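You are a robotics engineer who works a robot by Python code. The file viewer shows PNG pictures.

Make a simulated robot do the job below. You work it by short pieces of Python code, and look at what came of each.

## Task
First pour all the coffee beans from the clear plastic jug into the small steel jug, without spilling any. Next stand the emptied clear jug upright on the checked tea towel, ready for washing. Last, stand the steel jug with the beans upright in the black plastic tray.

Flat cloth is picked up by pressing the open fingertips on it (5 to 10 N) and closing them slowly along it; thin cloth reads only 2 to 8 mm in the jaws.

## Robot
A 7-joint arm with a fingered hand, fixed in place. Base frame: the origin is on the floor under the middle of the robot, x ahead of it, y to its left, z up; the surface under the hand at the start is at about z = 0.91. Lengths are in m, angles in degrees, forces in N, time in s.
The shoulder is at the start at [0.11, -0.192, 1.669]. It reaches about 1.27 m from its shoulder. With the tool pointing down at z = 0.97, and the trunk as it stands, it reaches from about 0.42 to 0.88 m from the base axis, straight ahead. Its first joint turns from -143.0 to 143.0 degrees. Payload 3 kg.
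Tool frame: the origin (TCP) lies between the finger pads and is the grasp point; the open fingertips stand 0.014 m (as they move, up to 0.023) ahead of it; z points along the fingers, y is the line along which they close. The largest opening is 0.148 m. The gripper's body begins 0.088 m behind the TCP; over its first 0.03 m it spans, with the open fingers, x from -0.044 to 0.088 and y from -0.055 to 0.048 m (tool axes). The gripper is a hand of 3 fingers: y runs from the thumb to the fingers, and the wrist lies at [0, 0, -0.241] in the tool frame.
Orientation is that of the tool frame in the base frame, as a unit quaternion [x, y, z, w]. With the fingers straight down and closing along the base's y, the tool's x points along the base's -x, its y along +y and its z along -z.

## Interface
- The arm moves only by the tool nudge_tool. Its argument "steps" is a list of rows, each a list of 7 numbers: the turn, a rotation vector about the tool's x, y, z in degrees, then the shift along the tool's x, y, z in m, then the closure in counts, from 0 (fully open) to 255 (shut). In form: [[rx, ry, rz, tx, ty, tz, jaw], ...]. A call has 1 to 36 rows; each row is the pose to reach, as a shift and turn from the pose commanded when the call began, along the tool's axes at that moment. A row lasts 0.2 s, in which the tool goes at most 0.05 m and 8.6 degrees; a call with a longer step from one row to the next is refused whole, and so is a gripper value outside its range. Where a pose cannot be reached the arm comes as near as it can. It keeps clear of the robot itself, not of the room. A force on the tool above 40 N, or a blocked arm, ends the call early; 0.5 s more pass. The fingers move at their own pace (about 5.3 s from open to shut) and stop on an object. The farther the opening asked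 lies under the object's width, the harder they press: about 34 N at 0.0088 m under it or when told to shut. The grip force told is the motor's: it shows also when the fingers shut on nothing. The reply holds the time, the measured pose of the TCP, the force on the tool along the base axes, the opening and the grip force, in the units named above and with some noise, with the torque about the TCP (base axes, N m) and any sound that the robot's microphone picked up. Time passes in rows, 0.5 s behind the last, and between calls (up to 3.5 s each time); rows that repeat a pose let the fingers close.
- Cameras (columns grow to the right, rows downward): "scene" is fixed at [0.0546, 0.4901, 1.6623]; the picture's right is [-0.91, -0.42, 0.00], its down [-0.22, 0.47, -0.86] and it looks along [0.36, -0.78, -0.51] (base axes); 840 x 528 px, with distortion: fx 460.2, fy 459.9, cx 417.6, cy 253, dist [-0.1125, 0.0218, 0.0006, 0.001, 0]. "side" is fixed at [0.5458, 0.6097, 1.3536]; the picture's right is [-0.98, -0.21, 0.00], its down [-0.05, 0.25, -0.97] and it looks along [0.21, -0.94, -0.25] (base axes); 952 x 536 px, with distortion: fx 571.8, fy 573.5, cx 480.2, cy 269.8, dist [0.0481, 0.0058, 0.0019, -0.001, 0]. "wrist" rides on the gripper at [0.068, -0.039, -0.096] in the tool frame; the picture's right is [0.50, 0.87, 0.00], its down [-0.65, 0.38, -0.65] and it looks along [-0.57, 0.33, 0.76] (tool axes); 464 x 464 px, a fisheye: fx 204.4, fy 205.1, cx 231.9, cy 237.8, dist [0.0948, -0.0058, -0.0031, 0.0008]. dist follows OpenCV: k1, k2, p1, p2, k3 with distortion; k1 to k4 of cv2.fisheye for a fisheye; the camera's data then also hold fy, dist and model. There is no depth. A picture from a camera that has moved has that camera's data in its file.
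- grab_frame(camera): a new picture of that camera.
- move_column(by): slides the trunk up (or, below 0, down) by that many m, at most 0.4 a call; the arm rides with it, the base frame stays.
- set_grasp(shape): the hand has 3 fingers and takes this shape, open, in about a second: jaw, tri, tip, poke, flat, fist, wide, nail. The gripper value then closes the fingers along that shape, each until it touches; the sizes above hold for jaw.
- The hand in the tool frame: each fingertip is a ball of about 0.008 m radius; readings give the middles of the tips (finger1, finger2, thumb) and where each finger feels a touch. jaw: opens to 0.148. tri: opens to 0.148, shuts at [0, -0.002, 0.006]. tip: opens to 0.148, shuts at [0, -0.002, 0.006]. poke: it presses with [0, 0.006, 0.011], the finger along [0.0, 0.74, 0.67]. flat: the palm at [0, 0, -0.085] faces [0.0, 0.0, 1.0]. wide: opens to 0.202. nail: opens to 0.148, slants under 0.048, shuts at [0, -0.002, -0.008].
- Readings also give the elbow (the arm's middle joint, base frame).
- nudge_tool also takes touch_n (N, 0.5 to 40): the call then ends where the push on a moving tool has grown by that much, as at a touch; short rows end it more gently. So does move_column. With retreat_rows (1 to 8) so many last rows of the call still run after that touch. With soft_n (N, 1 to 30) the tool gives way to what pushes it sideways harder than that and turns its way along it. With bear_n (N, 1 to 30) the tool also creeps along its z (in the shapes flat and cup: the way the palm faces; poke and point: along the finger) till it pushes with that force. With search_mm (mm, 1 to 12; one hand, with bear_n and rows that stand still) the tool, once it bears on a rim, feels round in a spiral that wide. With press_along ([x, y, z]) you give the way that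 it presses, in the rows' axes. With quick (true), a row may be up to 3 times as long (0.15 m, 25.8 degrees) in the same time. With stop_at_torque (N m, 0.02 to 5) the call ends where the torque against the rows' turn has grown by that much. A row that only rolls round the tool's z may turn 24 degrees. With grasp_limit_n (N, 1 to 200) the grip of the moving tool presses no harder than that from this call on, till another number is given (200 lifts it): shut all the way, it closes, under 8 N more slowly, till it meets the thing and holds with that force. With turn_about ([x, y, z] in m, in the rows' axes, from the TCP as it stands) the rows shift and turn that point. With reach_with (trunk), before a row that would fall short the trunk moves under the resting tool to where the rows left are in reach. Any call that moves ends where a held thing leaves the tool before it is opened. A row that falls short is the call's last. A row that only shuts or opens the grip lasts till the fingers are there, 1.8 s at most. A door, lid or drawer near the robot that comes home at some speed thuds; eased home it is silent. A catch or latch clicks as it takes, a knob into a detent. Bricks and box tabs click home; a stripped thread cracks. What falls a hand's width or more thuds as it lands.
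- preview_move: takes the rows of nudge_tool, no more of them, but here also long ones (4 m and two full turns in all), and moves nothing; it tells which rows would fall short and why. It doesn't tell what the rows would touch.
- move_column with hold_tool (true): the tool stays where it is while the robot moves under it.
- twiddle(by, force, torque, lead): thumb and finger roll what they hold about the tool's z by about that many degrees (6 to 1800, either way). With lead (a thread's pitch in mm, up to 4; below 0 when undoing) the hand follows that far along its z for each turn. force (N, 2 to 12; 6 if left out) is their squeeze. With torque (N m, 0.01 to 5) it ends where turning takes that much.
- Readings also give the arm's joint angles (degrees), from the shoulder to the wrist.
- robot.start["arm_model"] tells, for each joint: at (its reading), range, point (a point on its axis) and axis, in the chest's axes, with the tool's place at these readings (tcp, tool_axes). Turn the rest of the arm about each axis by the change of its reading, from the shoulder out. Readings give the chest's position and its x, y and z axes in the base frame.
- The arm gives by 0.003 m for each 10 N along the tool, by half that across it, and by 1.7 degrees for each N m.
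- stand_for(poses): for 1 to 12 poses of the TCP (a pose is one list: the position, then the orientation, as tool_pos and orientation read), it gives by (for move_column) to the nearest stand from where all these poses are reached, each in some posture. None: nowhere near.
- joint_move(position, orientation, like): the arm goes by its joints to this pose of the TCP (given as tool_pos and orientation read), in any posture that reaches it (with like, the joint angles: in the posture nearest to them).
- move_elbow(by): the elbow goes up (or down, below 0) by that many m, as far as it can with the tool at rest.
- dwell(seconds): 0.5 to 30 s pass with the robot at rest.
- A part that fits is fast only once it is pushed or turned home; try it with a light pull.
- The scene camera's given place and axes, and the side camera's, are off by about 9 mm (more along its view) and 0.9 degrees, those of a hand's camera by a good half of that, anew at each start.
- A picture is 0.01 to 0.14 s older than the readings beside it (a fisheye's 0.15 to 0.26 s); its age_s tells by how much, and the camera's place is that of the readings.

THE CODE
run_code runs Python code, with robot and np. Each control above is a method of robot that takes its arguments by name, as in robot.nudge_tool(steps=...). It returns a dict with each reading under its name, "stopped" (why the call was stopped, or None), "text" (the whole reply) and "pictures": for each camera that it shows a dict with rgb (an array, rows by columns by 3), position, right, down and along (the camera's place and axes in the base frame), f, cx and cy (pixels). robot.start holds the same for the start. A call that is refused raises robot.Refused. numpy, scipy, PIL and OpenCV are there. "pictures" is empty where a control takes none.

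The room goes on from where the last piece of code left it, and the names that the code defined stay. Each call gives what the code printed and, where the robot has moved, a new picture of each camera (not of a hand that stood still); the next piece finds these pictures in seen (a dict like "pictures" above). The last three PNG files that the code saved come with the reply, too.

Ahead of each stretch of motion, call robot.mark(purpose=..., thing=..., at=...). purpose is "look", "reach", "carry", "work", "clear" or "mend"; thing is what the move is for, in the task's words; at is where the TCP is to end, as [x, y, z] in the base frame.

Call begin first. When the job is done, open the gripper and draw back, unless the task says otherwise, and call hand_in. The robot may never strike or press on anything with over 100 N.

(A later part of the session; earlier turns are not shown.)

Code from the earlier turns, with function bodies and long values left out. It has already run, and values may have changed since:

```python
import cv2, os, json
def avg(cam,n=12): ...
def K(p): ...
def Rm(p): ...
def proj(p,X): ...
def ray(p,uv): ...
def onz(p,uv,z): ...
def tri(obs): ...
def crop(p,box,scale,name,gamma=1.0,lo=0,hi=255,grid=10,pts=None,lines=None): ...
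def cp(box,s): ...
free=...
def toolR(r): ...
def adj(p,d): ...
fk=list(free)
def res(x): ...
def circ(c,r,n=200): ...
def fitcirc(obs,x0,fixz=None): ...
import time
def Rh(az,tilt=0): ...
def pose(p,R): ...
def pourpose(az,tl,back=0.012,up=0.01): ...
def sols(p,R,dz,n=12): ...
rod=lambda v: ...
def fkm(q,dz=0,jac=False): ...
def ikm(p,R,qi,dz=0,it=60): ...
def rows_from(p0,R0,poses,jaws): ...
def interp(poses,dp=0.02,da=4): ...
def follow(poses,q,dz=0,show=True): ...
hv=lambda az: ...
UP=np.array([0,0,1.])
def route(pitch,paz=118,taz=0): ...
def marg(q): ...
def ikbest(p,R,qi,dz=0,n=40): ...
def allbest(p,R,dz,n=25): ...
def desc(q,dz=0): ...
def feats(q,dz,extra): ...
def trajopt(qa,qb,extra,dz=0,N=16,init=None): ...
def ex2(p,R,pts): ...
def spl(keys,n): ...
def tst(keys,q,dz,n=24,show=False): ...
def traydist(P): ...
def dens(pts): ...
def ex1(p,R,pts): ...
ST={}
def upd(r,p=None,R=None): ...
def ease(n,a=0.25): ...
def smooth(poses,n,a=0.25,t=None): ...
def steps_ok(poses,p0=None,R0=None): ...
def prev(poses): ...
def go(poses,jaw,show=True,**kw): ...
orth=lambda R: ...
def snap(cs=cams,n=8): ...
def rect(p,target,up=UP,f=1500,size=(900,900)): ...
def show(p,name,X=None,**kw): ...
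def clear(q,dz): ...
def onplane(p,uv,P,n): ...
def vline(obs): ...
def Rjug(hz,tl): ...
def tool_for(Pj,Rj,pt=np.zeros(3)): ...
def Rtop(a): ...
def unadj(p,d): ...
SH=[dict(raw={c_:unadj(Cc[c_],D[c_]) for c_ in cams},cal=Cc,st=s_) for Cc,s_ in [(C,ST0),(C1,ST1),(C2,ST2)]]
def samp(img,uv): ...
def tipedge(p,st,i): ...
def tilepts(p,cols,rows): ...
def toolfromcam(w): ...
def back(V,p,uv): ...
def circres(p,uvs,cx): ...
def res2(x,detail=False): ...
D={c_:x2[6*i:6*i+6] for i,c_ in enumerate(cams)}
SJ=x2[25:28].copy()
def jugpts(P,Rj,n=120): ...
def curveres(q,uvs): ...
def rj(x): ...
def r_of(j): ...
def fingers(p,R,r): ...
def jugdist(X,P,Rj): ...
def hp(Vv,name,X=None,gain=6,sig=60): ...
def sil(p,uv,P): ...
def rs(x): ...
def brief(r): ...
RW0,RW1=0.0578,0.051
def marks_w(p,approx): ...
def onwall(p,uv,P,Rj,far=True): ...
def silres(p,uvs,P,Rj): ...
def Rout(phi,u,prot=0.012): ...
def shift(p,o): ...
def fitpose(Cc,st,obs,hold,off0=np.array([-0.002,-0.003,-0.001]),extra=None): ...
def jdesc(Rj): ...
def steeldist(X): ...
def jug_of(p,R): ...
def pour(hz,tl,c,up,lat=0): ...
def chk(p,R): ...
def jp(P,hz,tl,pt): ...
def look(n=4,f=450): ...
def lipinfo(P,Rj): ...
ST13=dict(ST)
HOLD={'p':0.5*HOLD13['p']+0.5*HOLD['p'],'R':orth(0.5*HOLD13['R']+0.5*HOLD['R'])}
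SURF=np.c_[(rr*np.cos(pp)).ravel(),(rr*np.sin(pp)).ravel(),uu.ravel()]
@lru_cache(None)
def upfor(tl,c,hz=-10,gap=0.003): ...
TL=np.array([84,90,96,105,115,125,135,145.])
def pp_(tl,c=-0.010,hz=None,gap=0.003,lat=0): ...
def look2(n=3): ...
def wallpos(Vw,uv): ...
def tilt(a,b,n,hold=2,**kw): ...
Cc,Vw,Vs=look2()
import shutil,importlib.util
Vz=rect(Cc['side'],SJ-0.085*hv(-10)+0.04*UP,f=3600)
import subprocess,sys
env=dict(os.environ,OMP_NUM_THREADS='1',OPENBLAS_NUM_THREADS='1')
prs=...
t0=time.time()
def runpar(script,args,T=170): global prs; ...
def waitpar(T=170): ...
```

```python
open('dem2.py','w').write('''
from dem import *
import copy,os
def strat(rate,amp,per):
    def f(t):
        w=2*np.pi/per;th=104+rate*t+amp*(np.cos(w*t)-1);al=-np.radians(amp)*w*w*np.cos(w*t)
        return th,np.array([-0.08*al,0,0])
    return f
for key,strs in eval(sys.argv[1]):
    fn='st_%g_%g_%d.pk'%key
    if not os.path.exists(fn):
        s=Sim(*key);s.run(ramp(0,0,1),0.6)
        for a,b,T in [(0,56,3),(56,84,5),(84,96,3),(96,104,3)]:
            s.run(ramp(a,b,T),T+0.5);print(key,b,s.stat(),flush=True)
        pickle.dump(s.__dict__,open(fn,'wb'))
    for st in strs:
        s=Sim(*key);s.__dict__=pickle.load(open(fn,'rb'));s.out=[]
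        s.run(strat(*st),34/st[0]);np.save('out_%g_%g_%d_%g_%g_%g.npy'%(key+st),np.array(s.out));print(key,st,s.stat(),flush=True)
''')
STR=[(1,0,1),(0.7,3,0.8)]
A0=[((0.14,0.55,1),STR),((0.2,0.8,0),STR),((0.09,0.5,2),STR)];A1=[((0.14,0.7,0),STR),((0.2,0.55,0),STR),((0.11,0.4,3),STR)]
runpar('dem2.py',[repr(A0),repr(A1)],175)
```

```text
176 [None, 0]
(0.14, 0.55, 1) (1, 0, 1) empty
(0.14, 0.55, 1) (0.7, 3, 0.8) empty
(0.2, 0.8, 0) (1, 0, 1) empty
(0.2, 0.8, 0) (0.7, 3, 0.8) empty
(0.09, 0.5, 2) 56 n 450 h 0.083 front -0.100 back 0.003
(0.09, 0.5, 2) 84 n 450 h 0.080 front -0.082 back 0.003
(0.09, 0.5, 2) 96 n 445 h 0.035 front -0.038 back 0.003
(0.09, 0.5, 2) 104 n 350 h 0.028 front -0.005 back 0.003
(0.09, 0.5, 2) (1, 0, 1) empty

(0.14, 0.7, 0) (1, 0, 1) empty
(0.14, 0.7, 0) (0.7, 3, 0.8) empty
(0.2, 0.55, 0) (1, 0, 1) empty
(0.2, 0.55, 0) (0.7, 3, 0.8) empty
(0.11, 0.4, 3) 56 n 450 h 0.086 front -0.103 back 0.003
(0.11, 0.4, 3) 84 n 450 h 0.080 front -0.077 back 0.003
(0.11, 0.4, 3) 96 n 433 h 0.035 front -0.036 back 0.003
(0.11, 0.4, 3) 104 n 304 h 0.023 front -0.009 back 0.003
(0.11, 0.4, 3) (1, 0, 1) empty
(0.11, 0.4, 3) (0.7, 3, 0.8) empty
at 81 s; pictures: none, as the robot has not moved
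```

```python
waitpar(150)
import glob
UPT={c_:[upfor(t_,c_) for t_ in TL] for c_ in [-0.018,-0.014,-0.01,-0.006]}
def land(o,c):
    th=np.radians(o[:,1]);s_,l_,u_=o[:,2]-RW0,o[:,3],o[:,4];vs,vl,vu=o[:,5:8].T
    X=c+s_*np.cos(th)+u_*np.sin(th);Z=np.interp(o[:,1],TL,UPT[c])-s_*np.sin(th)+u_*np.cos(th)
    vx=vs*np.cos(th)+vu*np.sin(th);vz=-vs*np.sin(th)+vu*np.cos(th);vx=np.maximum(vx,0.12)
    t=(vz+np.sqrt(vz**2+2*9.81*np.maximum(Z-0.001,0)))/9.81
    return X+vx*t,l_+vl*t
def report(pat='out_*.npy'):
    for f in sorted(glob.glob(pat)):
        o=np.load(f);rate=np.histogram(o[:,0],np.arange(o[0,0],o[-1,0]+0.2,0.1))[0].max()*10
        print(f[4:-4].ljust(26),len(o),'tilt',np.round(np.percentile(o[:,1],[5,50,95,100])),'peak/s',rate,'wmax',np.round(np.sort(np.abs(o[:,3]))[-1],4),'lost',[int((np.hypot(*land(o,c_))>0.031).sum()) for c_ in UPT],'near',[int((np.hypot(*land(o,c_))>0.027).sum()) for c_ in UPT])
report()
```

```text
14 [0, 0]
(0.14, 0.55, 1) (1, 0, 1) empty
(0.14, 0.55, 1) (0.7, 3, 0.8) empty
(0.2, 0.8, 0) (1, 0, 1) empty
(0.2, 0.8, 0) (0.7, 3, 0.8) empty
(0.09, 0.5, 2) 56 n 450 h 0.083 front -0.100 back 0.003
(0.09, 0.5, 2) 84 n 450 h 0.080 front -0.082 back 0.003
(0.09, 0.5, 2) 96 n 445 h 0.035 front -0.038 back 0.003
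(0.09, 0.5, 2) 104 n 350 h 0.028 front -0.005 back 0.003
(0.09, 0.5, 2) (1, 0, 1) empty
(0.09, 0.5, 2) (0.7, 3, 0.8) empty

(0.14, 0.7, 0) (1, 0, 1) empty
(0.14, 0.7, 0) (0.7, 3, 0.8) empty
(0.2, 0.55, 0) (1, 0, 1) empty
(0.2, 0.55, 0) (0.7, 3, 0.8) empty
(0.11, 0.4, 3) 56 n 450 h 0.086 front -0.103 back 0.003
(0.11, 0.4, 3) 84 n 450 h 0.080 front -0.077 back 0.003
(0.11, 0.4, 3) 96 n 433 h 0.035 front -0.036 back 0.003
(0.11, 0.4, 3) 104 n 304 h 0.023 front -0.009 back 0.003
(0.11, 0.4, 3) (1, 0, 1) empty
(0.11, 0.4, 3) (0.7, 3, 0.8) empty

0.09_0.5_2_0.7_3_0.8       350 tilt [101. 108. 113. 116.] peak/s 100 wmax 0.0078 lost [0, 0, 0, 0] near [0, 0, 0, 0]
0.09_0.5_2_1_0_1           350 tilt [104. 110. 115. 115.] peak/s 80 wmax 0.0076 lost [0, 0, 0, 0] near [0, 0, 0, 0]
0.11_0.4_3_0.7_3_0.8       304 tilt [ 99. 104. 109. 112.] peak/s 110 wmax 0.0075 lost [0, 0, 0, 0] near [0, 0, 0, 0]
0.11_0.4_3_1_0_1           304 tilt [104. 107. 110. 111.] peak/s 110 wmax 0.0075 lost [0, 0, 0, 0] near [0, 0, 0, 0]
0.14_0.55_1_0.7_3_0.8      449 tilt [104. 110. 116. 119.] peak/s 100 wmax 0.0093 lost [0, 0, 0, 0] near [0, 0, 0, 0]
0.14_0.55_1_1_0_1          449 tilt [105. 113. 117. 118.] peak/s 160 wmax 0.0108 lost [0, 0, 0, 0] near [0, 0, 0, 0]
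0.14_0.7_0_0.7_3_0.8       437 tilt [106. 114. 122. 124.] peak/s 90 wmax 0.0094 lost [0, 0, 0, 0] near [0, 0, 0, 0]
0.14_0.7_0_1_0_1           437 tilt [108. 117. 123. 124.] peak/s 240 wmax 0.0128 lost [0, 0, 0, 0] near [0, 0, 0, 0]
0.2_0.55_0_0.7_3_0.8       450 tilt [106. 111. 116. 119.] peak/s 120 wmax 0.0088 lost [0, 0, 0, 0] near [0, 0, 0, 0]
0.2_0.55_0_1_0_1           450 tilt [109. 113. 117. 118.] peak/s 150 wmax 0.0095 lost [0, 0, 0, 0] near [0, 0, 0, 0]
0.2_0.8_0_0.7_3_0.8        450 tilt [110. 118. 126. 129.] peak/s 120 wmax 0.0119 lost [0, 0, 0, 0] near [0, 0, 0, 0]
0.2_0.8_0_1_0_1            450 tilt [113. 120. 127. 127.] peak/s 190 wmax 0.0156 lost [0, 0, 0, 0] near [0, 0, 0, 0]
at 81 s; pictures: none, as the robot has not moved
```

```python
def seq(tls,**kw):
    path=[pp_(t_,**kw) for t_ in tls];t=prev(path)
    if 'every row' not in t: print(t);return
    r=go(path,255,show=False);brief(r);print(r['stopped'],r['joint angles'],set(r)-set(ST13['r']))
seq([105,106,104.5,102.5,104.5,107,105,103,105.5,108,106,104,104,104])
Cc,Vw,Vs=look2()
```

```text
85.2 0.1048 26.3 [-0.1, 0.37, -1.88] [0.01, -0.09, 0.0] [[0.0371, 0.026, 0.0082], [-0.0601, 0.0376, 0.0063], [-0.0002, -0.0692, 0.0064]] [[0.0309, 0.0181, -0.0751], [-0.0585, 0.0347, 0.0039], [-0.0018, -0.0634, -0.016]]
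None [27.0, 31.5, -17.5, -11.9, 87.5, -26.9, 34.3] {'mean force'}
at 85 s; pictures: scene, wrist, side, a.png, b.png
```

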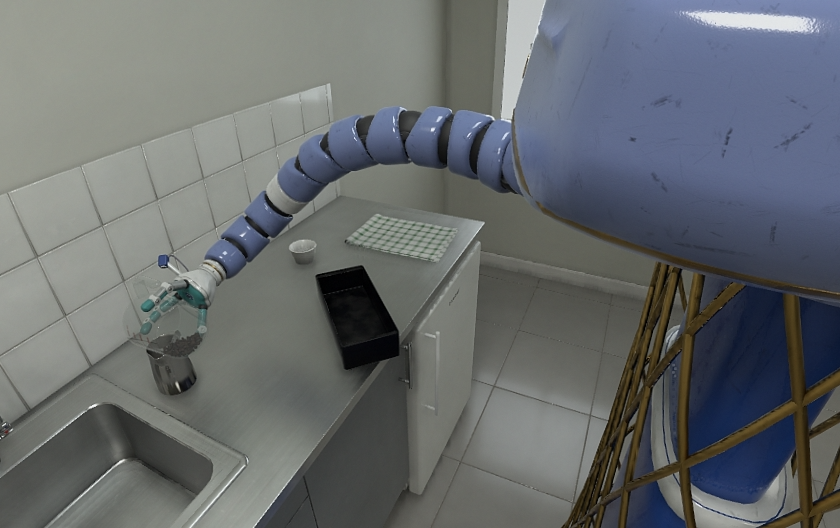

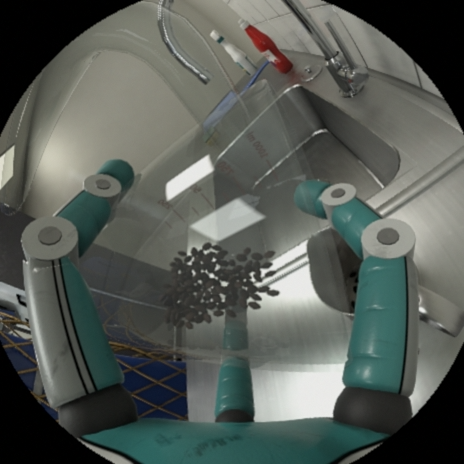

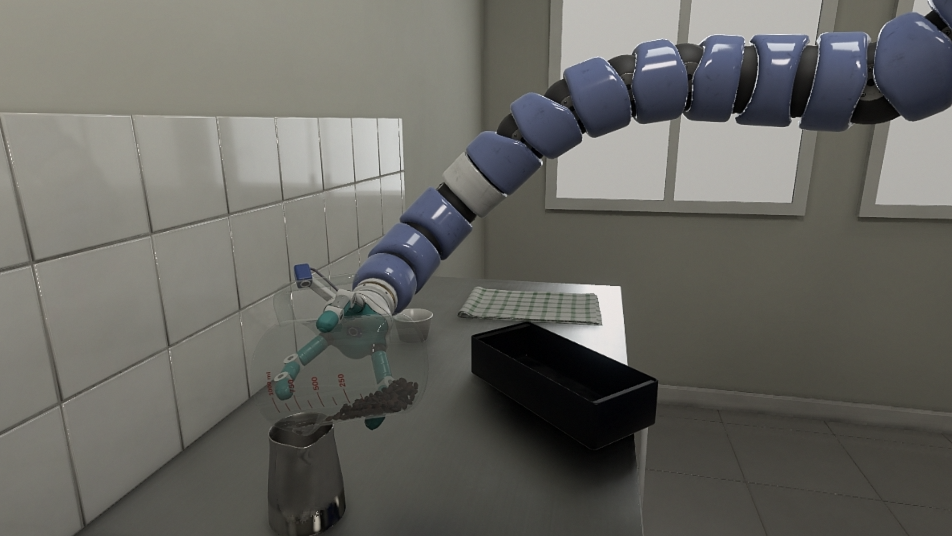

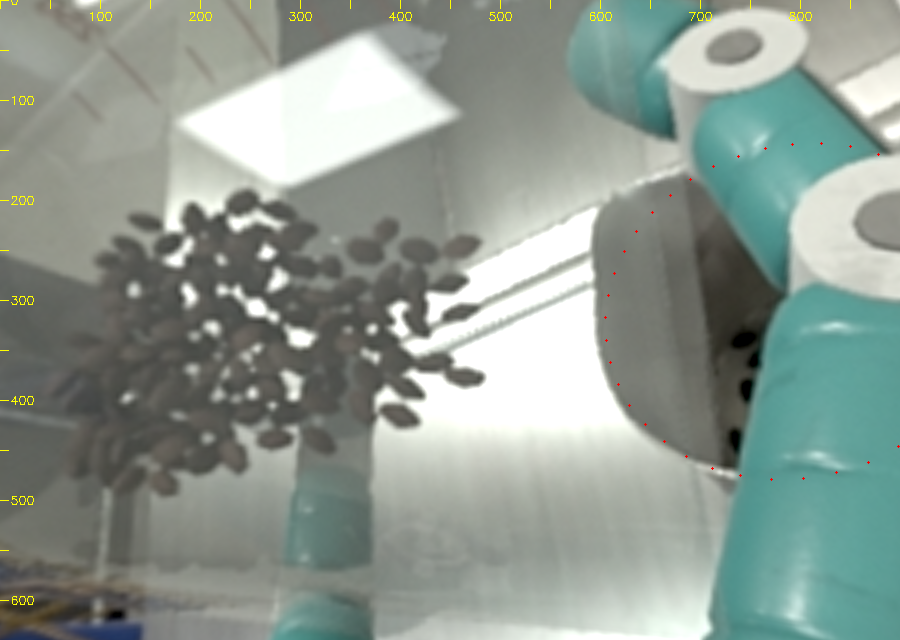

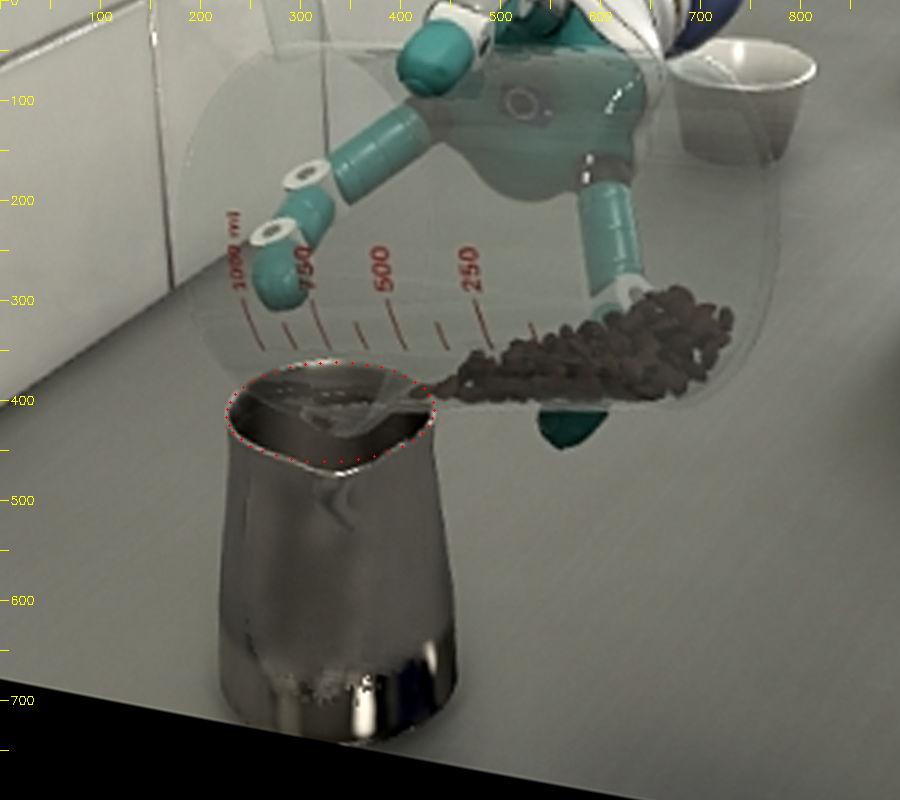

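```python
def rock(p0,p1,step=1,amp=4):
    out=[]
    for pk in np.arange(p0,p1+1e-6,step): out+=[pk-amp/2-step/2,pk,pk-amp/2,pk-amp]
    return out
s_=rock(109,113);seq(s_+[s_[-1]]*2)
Cc,Vw,Vs=look2()
```

```text
90.3 0.1048 26.0 [-0.39, 0.11, -1.65] [-0.05, -0.02, -0.01] [[0.0371, 0.026, 0.0082], [-0.0601, 0.0376, 0.0063], [-0.0002, -0.0692, 0.0064]] [[0.0312, 0.0174, -0.0758], [-0.058, 0.0333, 0.0044], [-0.0019, -0.0625, -0.0163]]
None [23.2, 31.1, -14.4, -11.5, 85.4, -27.7, 39.5] {'mean force'}
at 91 s; pictures: scene, wrist, side, a.png, b.png
```

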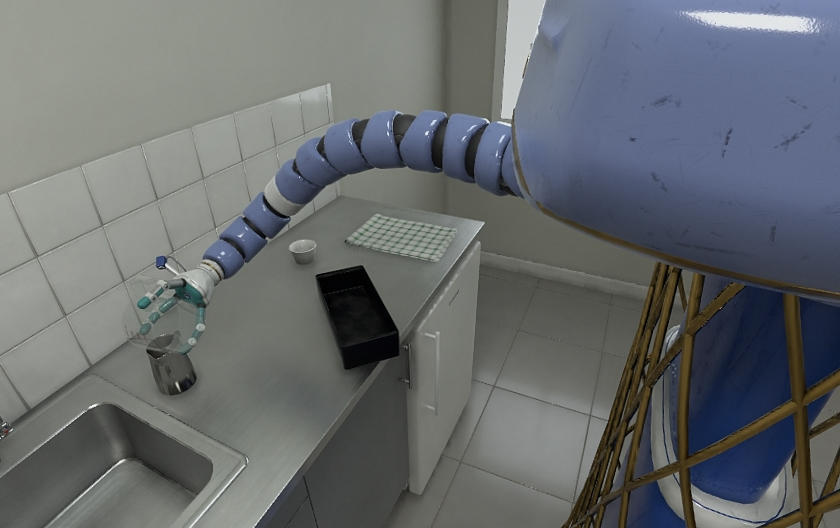

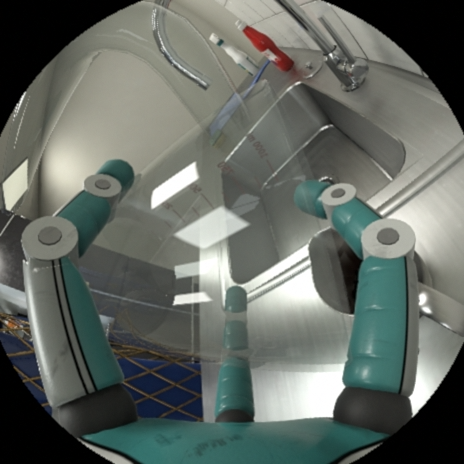

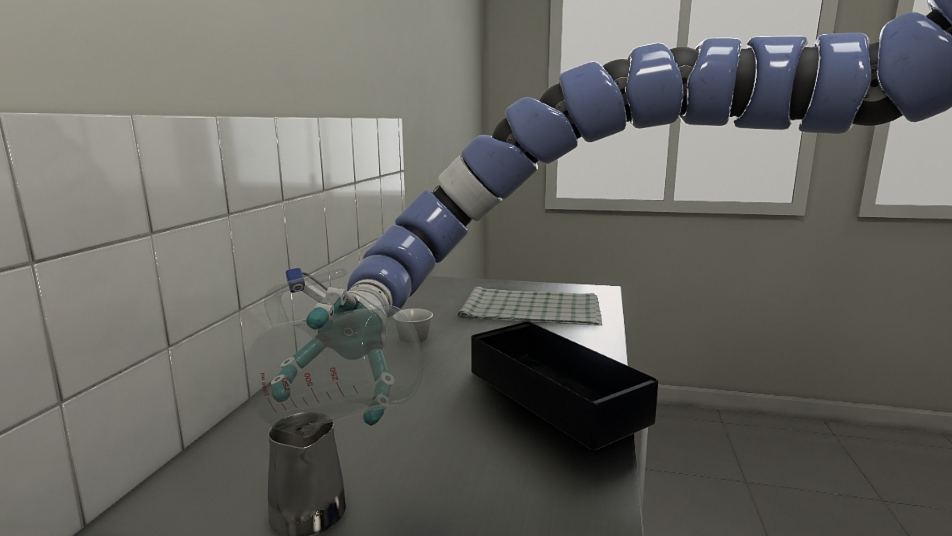

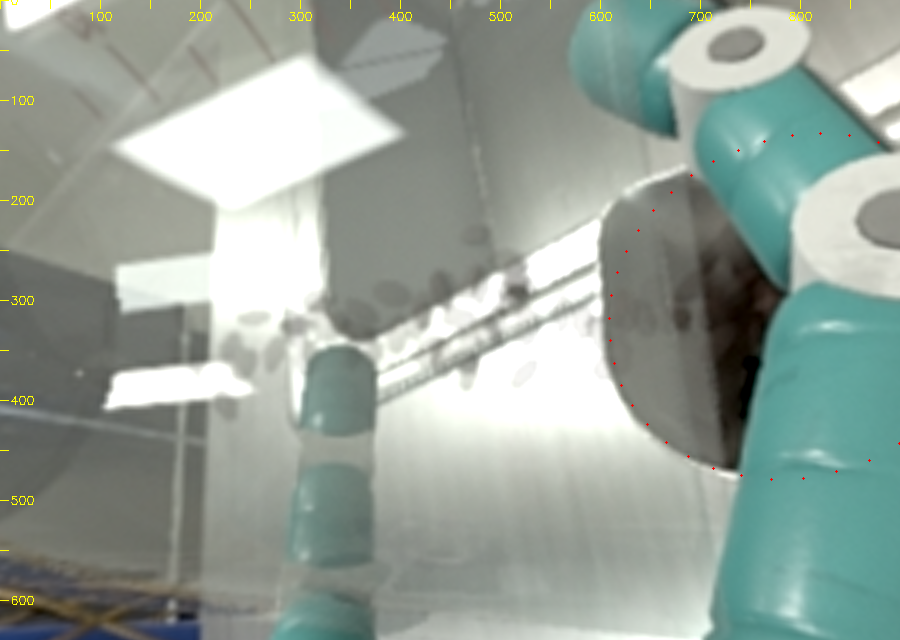

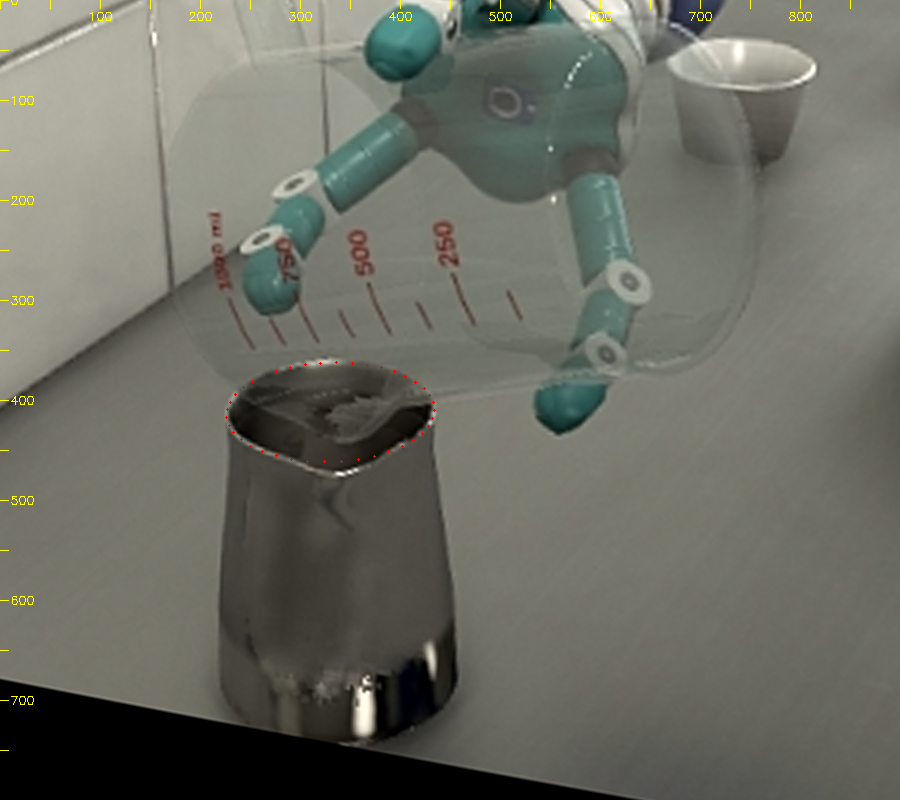

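```python
C14=snap(n=4)
Vw=rect(C14['wrist'],ST['p']+ST['R']@(HOLD['p']+HOLD['R']@[0.04,0,-0.06]),up=hv(80),f=520,size=(1000,760));show(Vw,'a.png',None,lo=10,hi=220,gamma=0.6)
crop(C14['side'],(130,290,500,536),3,'b.png',0.7)
crop(C14['scene'],(0,250,340,528),3,'c.png',0.7)
```

```text
at 92 s; pictures: a.png, b.png, c.png
```

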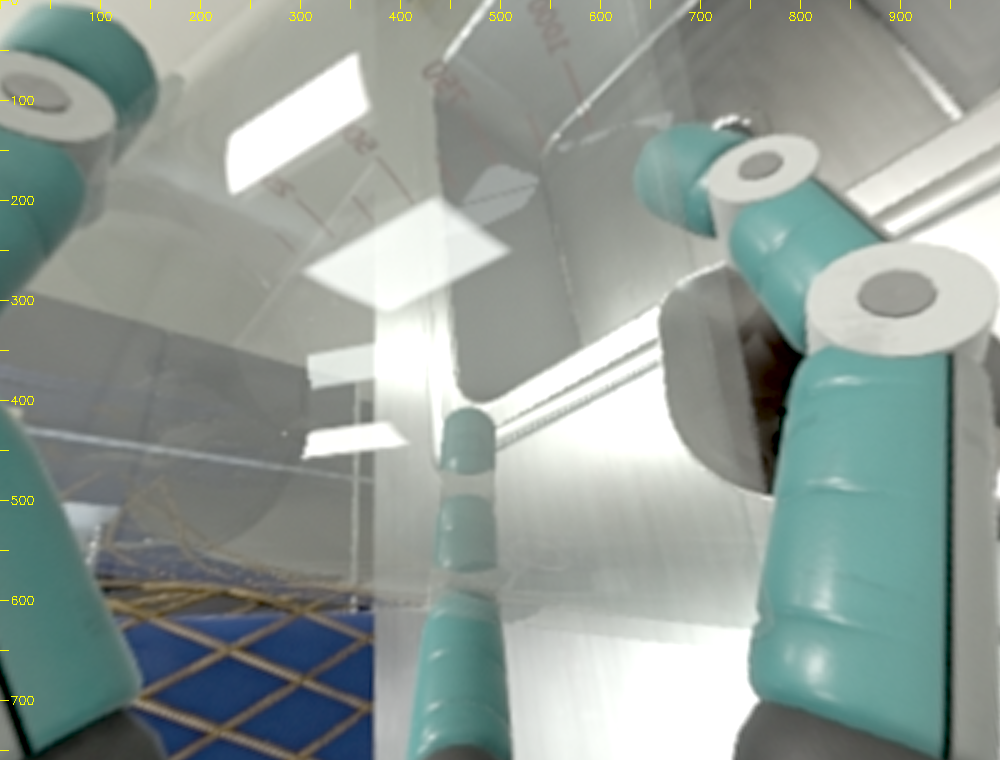

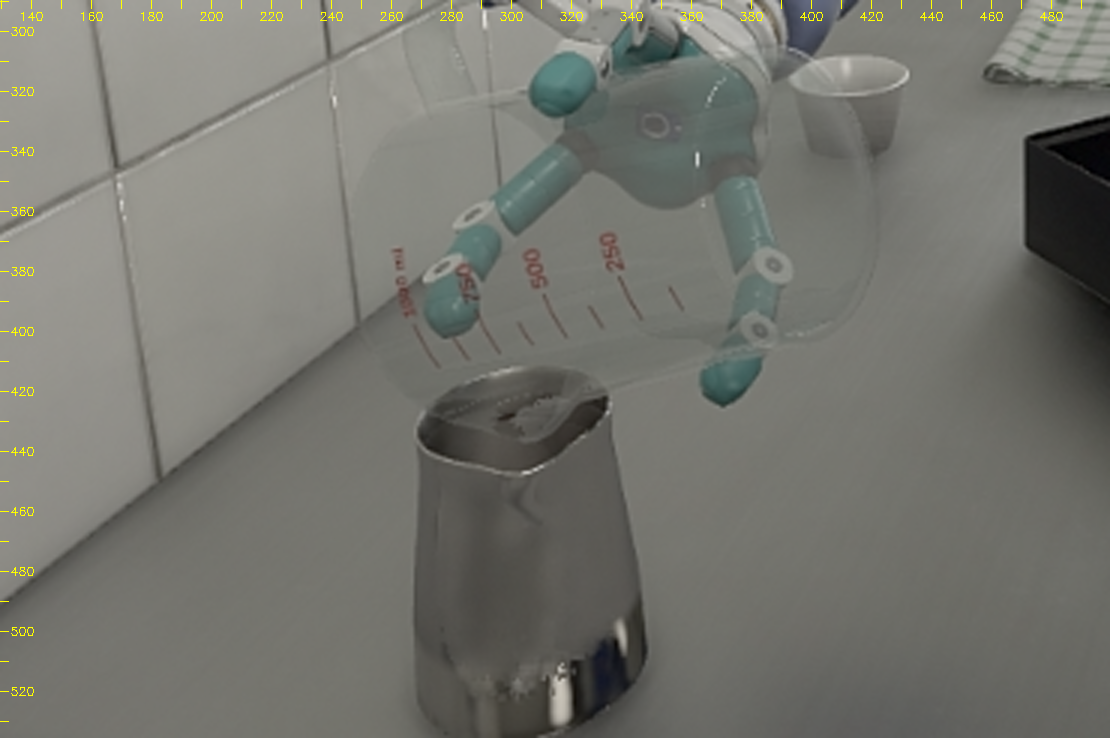

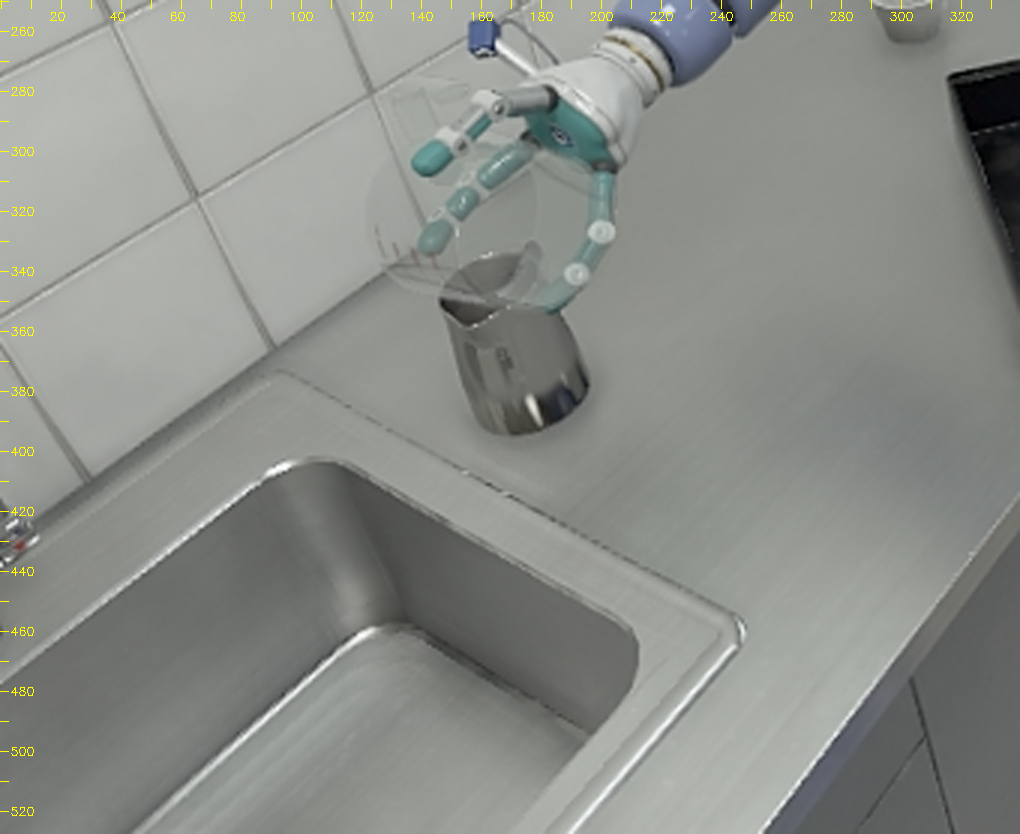

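```python
W0=adj(SH[0]['raw']['wrist'],D['wrist'])
tw=np.array([onz(C14['scene'],cp((270,180),5)(*u),0.917) for u in [(377,305),(535,170),(942,243),(842,410)]]);print(tw,tw.mean(0))
TRn=np.array([tri([({'side':C14['side'],'scene':C14['scene'],'wrist':W0}[c_],uv) for c_,uv in free[k].items()])[0] for k in fk[:4]]);print(TRn,TRn.mean(0))
TW=np.array([0.70,-0.73])
def carry_keys(hzT):
    c_=[0,0,-0.07]
    return [(ST['p'],ST['R']),jp([0.80,0.075,1.15],-12,85,c_),jp([0.845,-0.02,1.16],-18,42,c_),jp([0.875,-0.2,1.135],-30,8,c_),jp([0.845,-0.42,1.105],(hzT*0.5-30*0.5),0,c_),jp([0.765,-0.62,1.07],hzT*0.85-30*0.15,0,c_),jp([0.707,-0.72,1.035],hzT,0,c_),jp([*TW,1.005],hzT,0,c_)]
TT=[0,0.16,0.33,0.5,0.64,0.78,0.91,1]
for hzT in [-50,-60,-70]:
    path=smooth(carry_keys(hzT),36,0.15,TT);q=ST['q'];em=0;mm=1;cm=1
    for p,R in path:
        q,e=ikm(p,R,q,ST['dz']);em=max(em,e);mm=min(mm,marg(q));cm=min(cm,*clear(q,ST['dz']))
    print(hzT,steps_ok(path),round(em,3),round(mm,2),cm,np.round(q),prev(path))
path=smooth(carry_keys(-55),36,0.15,TT);q=ST['q']
for k,(p,R) in enumerate(path):
    q,e=ikm(p,R,q,ST['dz']);P,Rj=jug_of(p,R);Xs=P+SURF@Rj.T
    if k<4 or k%2:print(k,np.round(p,3),np.round(jdesc(Rj)),chk(p,R),round(Xs[:,2].min(),3),round(Xs[:,0].max(),3),np.round(q))
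```

```text
[[ 0.8582 -0.614   0.917 ]
 [ 0.8637 -0.8356  0.917 ]
 [ 0.5491 -0.8494  0.917 ]
 [ 0.5265 -0.6191  0.917 ]] [ 0.6994 -0.7295  0.917 ]
[[ 0.7561 -0.3244  0.9821]
 [ 0.6721 -0.4321  0.9758]
 [ 0.4492 -0.2113  0.9846]
 [ 0.5356 -0.116   0.982 ]] [ 0.6032 -0.271   0.9811]
-50 (np.float64(0.05514702210303051), np.float64(8.959201038018845)) 0.039 0.0 0.106 [ 79.  26.  -8.  -7.  80. -27. -67.] every row is in reach
-60 (np.float64(0.05529877126764598), np.float64(8.954393411027516)) 0.037 0.0 0.106 [ 89.  29. -16. -12.  97. -23. -81.] every row is in reach
-70 (np.float64(0.0554620425448497), np.float64(8.94998599738177)) 0.037 0.0 0.106 [ 97.  31. -25. -15. 119. -21. -91.] every row is in reach
0 [0.826 0.099 1.094] [-11. 109.  -0.] (0.0044, 0.048) 1.014 0.89 [ 23.  31. -14. -11.  85. -28.  40.]
1 [0.825 0.099 1.098] [-11. 107.  -0.] (0.008, 0.052) 1.018 0.889 [ 24.  31. -15. -12.  86. -27.  38.]
2 [0.824 0.099 1.104] [-11. 105.  -0.] (0.0141, 0.056) 1.025 0.886 [ 25.  32. -16. -12.  87. -27.  35.]
3 [0.823 0.099 1.112] [-11. 102.  -0.] (0.0228, 0.058) 1.034 0.883 [ 27.  33. -18. -13.  90. -27.  31.]
5 [0.821 0.095 1.133] [-11.  94.   0.] (0.0479, 0.064) 1.061 0.878 [ 31.  35. -23. -15.  98. -26.  22.]
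7 [0.826 0.08  1.152] [-12.  82.  -0.] (0.0712, 0.066) 1.091 0.884 [ 39.  37. -30. -15. 108. -26.  12.]
9 [0.84  0.051 1.166] [-14.  66.  -0.] (0.0793, 0.07) 1.085 0.908 [ 51.  37. -36. -12. 110. -23.   4.]
11 [0.858 0.008 1.173] [-17.  49.   0.] (0.0667, 0.092) 1.076 0.934 [ 54.  37. -36. -12. 112. -23. -14.]
13 [ 0.873 -0.045  1.173] [-20.  32.  -0.] (0.0796, 0.125) 1.069 0.949 [ 57.  37. -36. -13. 118. -22. -35.]
15 [ 0.883 -0.109  1.166] [-25.  18.  -0.] (0.1055, 0.168) 1.063 0.953 [ 60.  37. -36. -14. 125. -23. -55.]
17 [ 0.885 -0.19   1.156] [-30.   8.  -0.] (0.1671, 0.2) 1.057 0.947 [ 65.  37. -36. -16. 131. -24. -71.]
19 [ 0.877 -0.288  1.143] [-36.   2.   0.] (0.2605, 0.272) 1.048 0.932 [ 71.  37. -36. -17. 134. -25. -80.]
21 [ 0.857 -0.395  1.129] [-42.   0.   0.] (0.3667, 0.366) 1.036 0.907 [ 79.  37. -36. -17. 134. -25. -84.]
23 [ 0.825 -0.498  1.113] [-47.  -0.  -0.] (0.4717, 0.465) 1.02 0.874 [ 86.  37. -35. -17. 130. -24. -85.]
25 [ 0.785 -0.588  1.096] [-50.  -0.   0.] (0.5662, 0.556) 1.003 0.834 [ 86.  34. -27. -16. 116. -24. -85.]
27 [ 0.748 -0.659  1.08 ] [-53.   0.  -0.] (0.6418, 0.631) 0.987 0.797 [ 87.  32. -21. -15. 104. -24. -82.]
29 [ 0.721 -0.704  1.062] [-55.   0.  -0.] (0.6909, 0.68) 0.969 0.77 [ 86.  31. -16. -13.  95. -25. -78.]
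31 [ 0.711 -0.72   1.043] [-55.  -0.   0.] (0.7078, 0.697) 0.95 0.759 [ 85.  29. -14. -11.  90. -25. -76.]
33 [ 0.709 -0.722  1.031] [-55.  -0.   0.] (0.709, 0.699) 0.938 0.758 [ 85.  28. -13. -10.  88. -25. -74.]
35 [ 0.709 -0.722  1.026] [-55.  -0.  -0.] (0.7089, 0.699) 0.934 0.758 [ 84.  28. -12. -10.  88. -25. -74.]
at 92 s; pictures: scene, wrist, side
```

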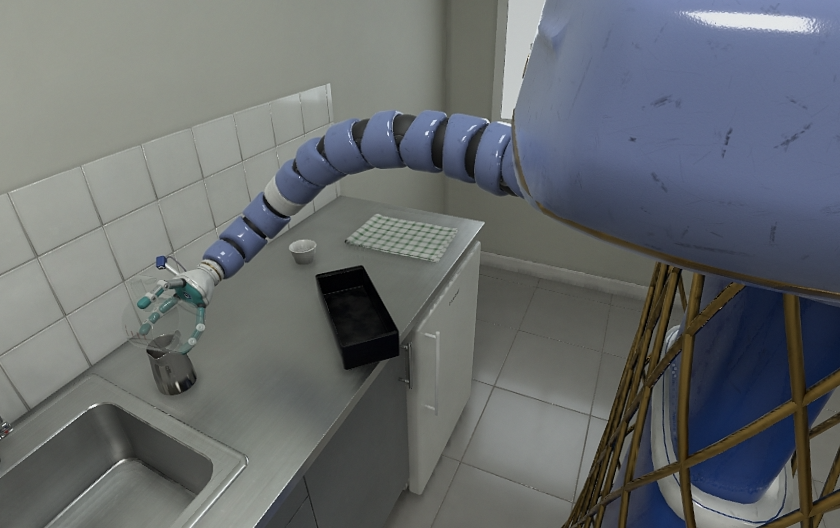

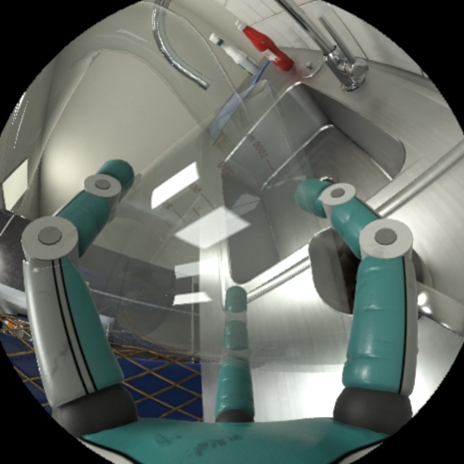

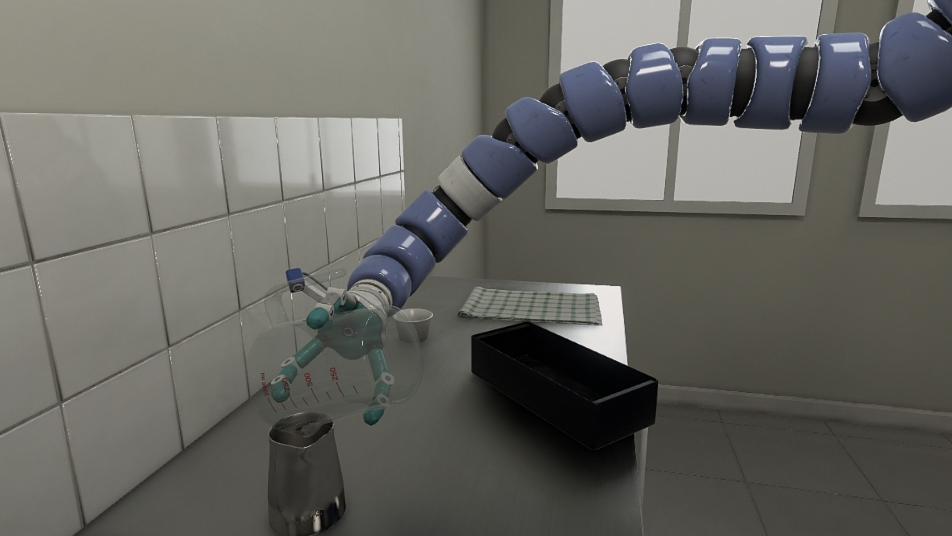

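```python
c_=[0,0,-0.07];hzT=-52
keys=[(ST['p'],ST['R']),jp([0.822,0.07,1.135],-8,88,c_),jp([0.885,-0.04,1.125],-10,46,c_),jp([0.91,-0.2,1.10],-19,10,c_),jp([0.862,-0.42,1.085],-32,0,c_),jp([0.77,-0.62,1.06],-45,0,c_),jp([0.708,-0.72,1.032],hzT,0,c_),jp([*TW,1.005],hzT,0,c_)]
TT=[0,0.13,0.3,0.47,0.64,0.81,0.93,1]
path=smooth(keys,36,0.13,TT);q=ST['q'];ok=True
for k,(p,R) in enumerate(path):
    q,e=ikm(p,R,q,ST['dz']);P,Rj=jug_of(p,R);Xs=P+SURF@Rj.T;ck=chk(p,R);ok&=e<0.002 and ck[0]>0.003 and ck[1]>0.015
    if k%3==0:print(k,np.round(p,3),np.round(jdesc(Rj)),ck,round(Xs[:,2].min(),3),round(Xs[:,0].max(),3),np.round(q),clear(q,ST['dz']))
so=steps_ok(path);t=prev(path);print(so,t,ok)
robot.mark(purpose='carry',thing='clear plastic jug',at=[float(v) for v in path[-1][0]-[0,0,0.016]])
if ok and 'every row' in t and so[0]<0.05 and so[1]<8.5:
    go(path,255)
    C15=snap(n=4);P,Rj=jug_of(ST['p'],ST['R']);X=np.vstack([*jugpts(P,Rj,60),circ([*TW,0.917],0.05,30)])
    show(rect(C15['side'],[*TW,0.97],f=3500),'a.png',X);show(rect(C15['scene'],[*TW,0.97],f=3500),'b.png',X)
```

```text
0 [0.826 0.098 1.095] [-10. 108.   0.] (0.0047, 0.048) 1.014 0.891 [ 23.  31. -14. -11.  84. -28.  40.] (0.185, 0.173)
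3 [0.832 0.096 1.112] [ -9. 101.   0.] (0.0276, 0.049) 1.036 0.891 [ 26.  32. -16. -11.  86. -27.  34.] (0.208, 0.196)
6 [0.851 0.073 1.136] [-8. 84. -0.] (0.0534, 0.044) 1.072 0.906 [ 32.  32. -20. -10.  86. -26.  23.] (0.236, 0.23)
9 [0.886 0.014 1.141] [-9. 61.  0.] (0.0441, 0.059) 1.053 0.959 [ 43.  31. -24.  -8.  82. -24.   8.] (0.23, 0.241)
12 [ 0.915 -0.063  1.134] [-12.  36.  -0.] (0.0544, 0.115) 1.031 0.995 [ 56.  28. -28.  -4.  75. -22.  -9.] (0.199, 0.233)
15 [ 0.922 -0.152  1.124] [-17.  15.  -0.] (0.1209, 0.16) 1.022 0.996 [ 69.  24. -31.  -2.  66. -21. -26.] (0.161, 0.214)
18 [ 0.908 -0.265  1.116] [-24.   4.   0.] (0.2338, 0.246) 1.02 0.971 [ 81.  22. -32.  -1.  61. -21. -37.] (0.147, 0.198)
21 [ 0.875 -0.392  1.108] [-31.   0.   0.] (0.363, 0.365) 1.015 0.931 [ 92.  21. -32.  -1.  60. -22. -41.] (0.16, 0.187)
24 [ 0.829 -0.512  1.096] [-38.  -0.  -0.] (0.4854, 0.482) 1.003 0.88 [ 98.  21. -30.  -0.  60. -23. -42.] (0.204, 0.175)
27 [ 0.773 -0.62   1.08 ] [-46.   0.  -0.] (0.5994, 0.592) 0.987 0.822 [102.  20. -27.   0.  60. -24. -43.] (0.276, 0.159)
30 [ 0.722 -0.704  1.058] [-52.   0.  -0.] (0.6906, 0.681) 0.965 0.771 [ 99.  20. -21.   2.  62. -26. -43.] (0.344, 0.138)
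33 [ 0.71  -0.721  1.032] [-52.  -0.   0.] (0.7087, 0.7) 0.939 0.758 [ 92.  20. -16.   2.  66. -27. -45.] (0.355, 0.112)
(np.float64(0.044520190259000045), np.float64(8.509000997676692)) every row is in reach True
at 92 s; pictures: scene, wrist, side
```

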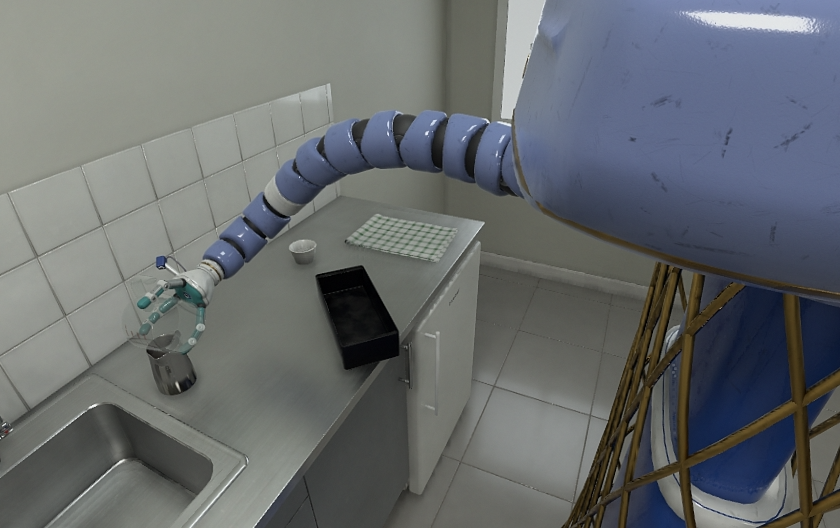

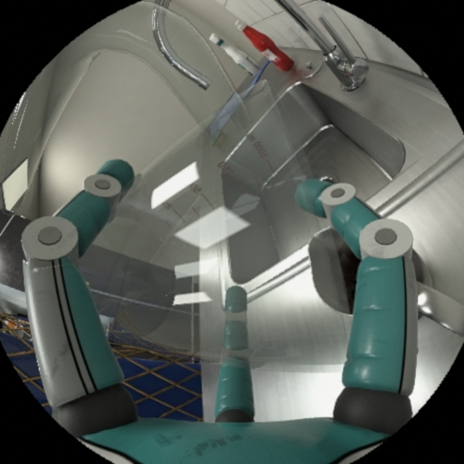

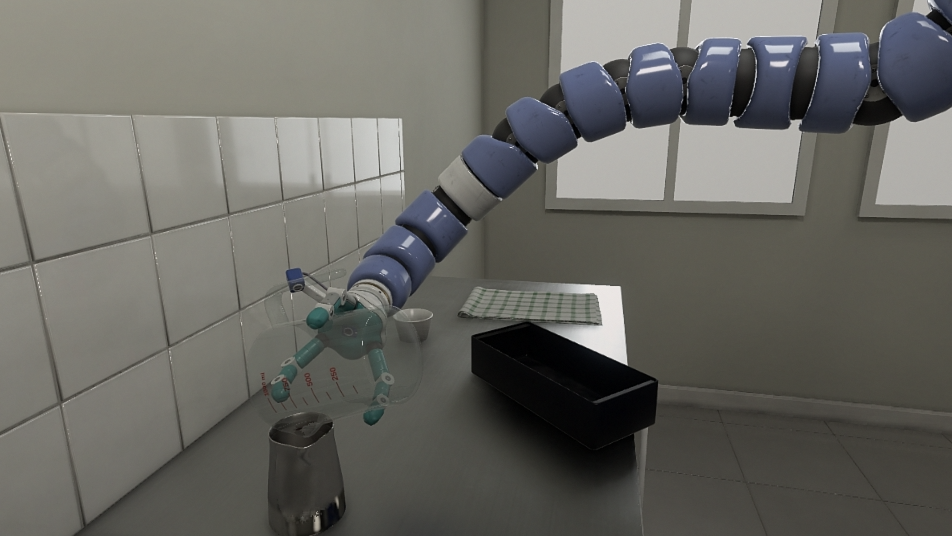

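```python
TT=[0,0.135,0.32,0.495,0.655,0.815,0.93,1]
path=smooth(keys,36,0.13,TT);so=steps_ok(path);t=prev(path);ck=np.min([chk(*k) for k in path],0);print(so,t,ck)
if ck[0]>0.003 and 'every row' in t and so[0]<0.05 and so[1]<8.55:
    go(path,255)
    C15=snap(n=4);P,Rj=jug_of(ST['p'],ST['R']);X=np.vstack([*jugpts(P,Rj,60),circ([*TW,0.917],0.05,30)])
    show(rect(C15['side'],[*TW,0.97],f=3500),'a.png',X);show(rect(C15['scene'],[*TW,0.97],f=3500),'b.png',X)
```

```text
(np.float64(0.047651683192239586), np.float64(7.8879304031543285)) every row is in reach [0.0047 0.044 ]
time_s: 99.6
tool_pos: [0.707, -0.7208, 1.0262]
orientation: [0.686, 0.343, 0.641, 0.028]
ft_force: [0.3, -0.1, -2.1]
torque: [0.0, -0.05, 0.02]
gripper_width: 0.1047
grasp_force: 25.9
shape: jaw
fingertips: [[0.0371, 0.026, 0.0082], [-0.0601, 0.0376, 0.0063], [-0.0002, -0.0692, 0.0064]]
touch: [[0.0305, 0.0172, -0.0747], [-0.0579, 0.0336, 0.0038], [-0.0015, -0.064, 0.0026]]
joint angles: [93.4, 19.2, -16.4, 3.0, 64.0, -27.2, -43.4]
elbow: [0.2786, -0.647, 1.1573]
joints allow a turn about the tool's z of: [250.0, -130.0]
trunk travel left (down, up): [-0.702, 0.188]
chest position: [0.0016, -0.0055, 1.4998]
chest axes: [[1.0, 0.0001, -0.001], [-0.0001, 1.0, 0.0032], [0.001, -0.0032, 1.0]]
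at 100 s; pictures: scene, wrist, side, a.png, b.png
```

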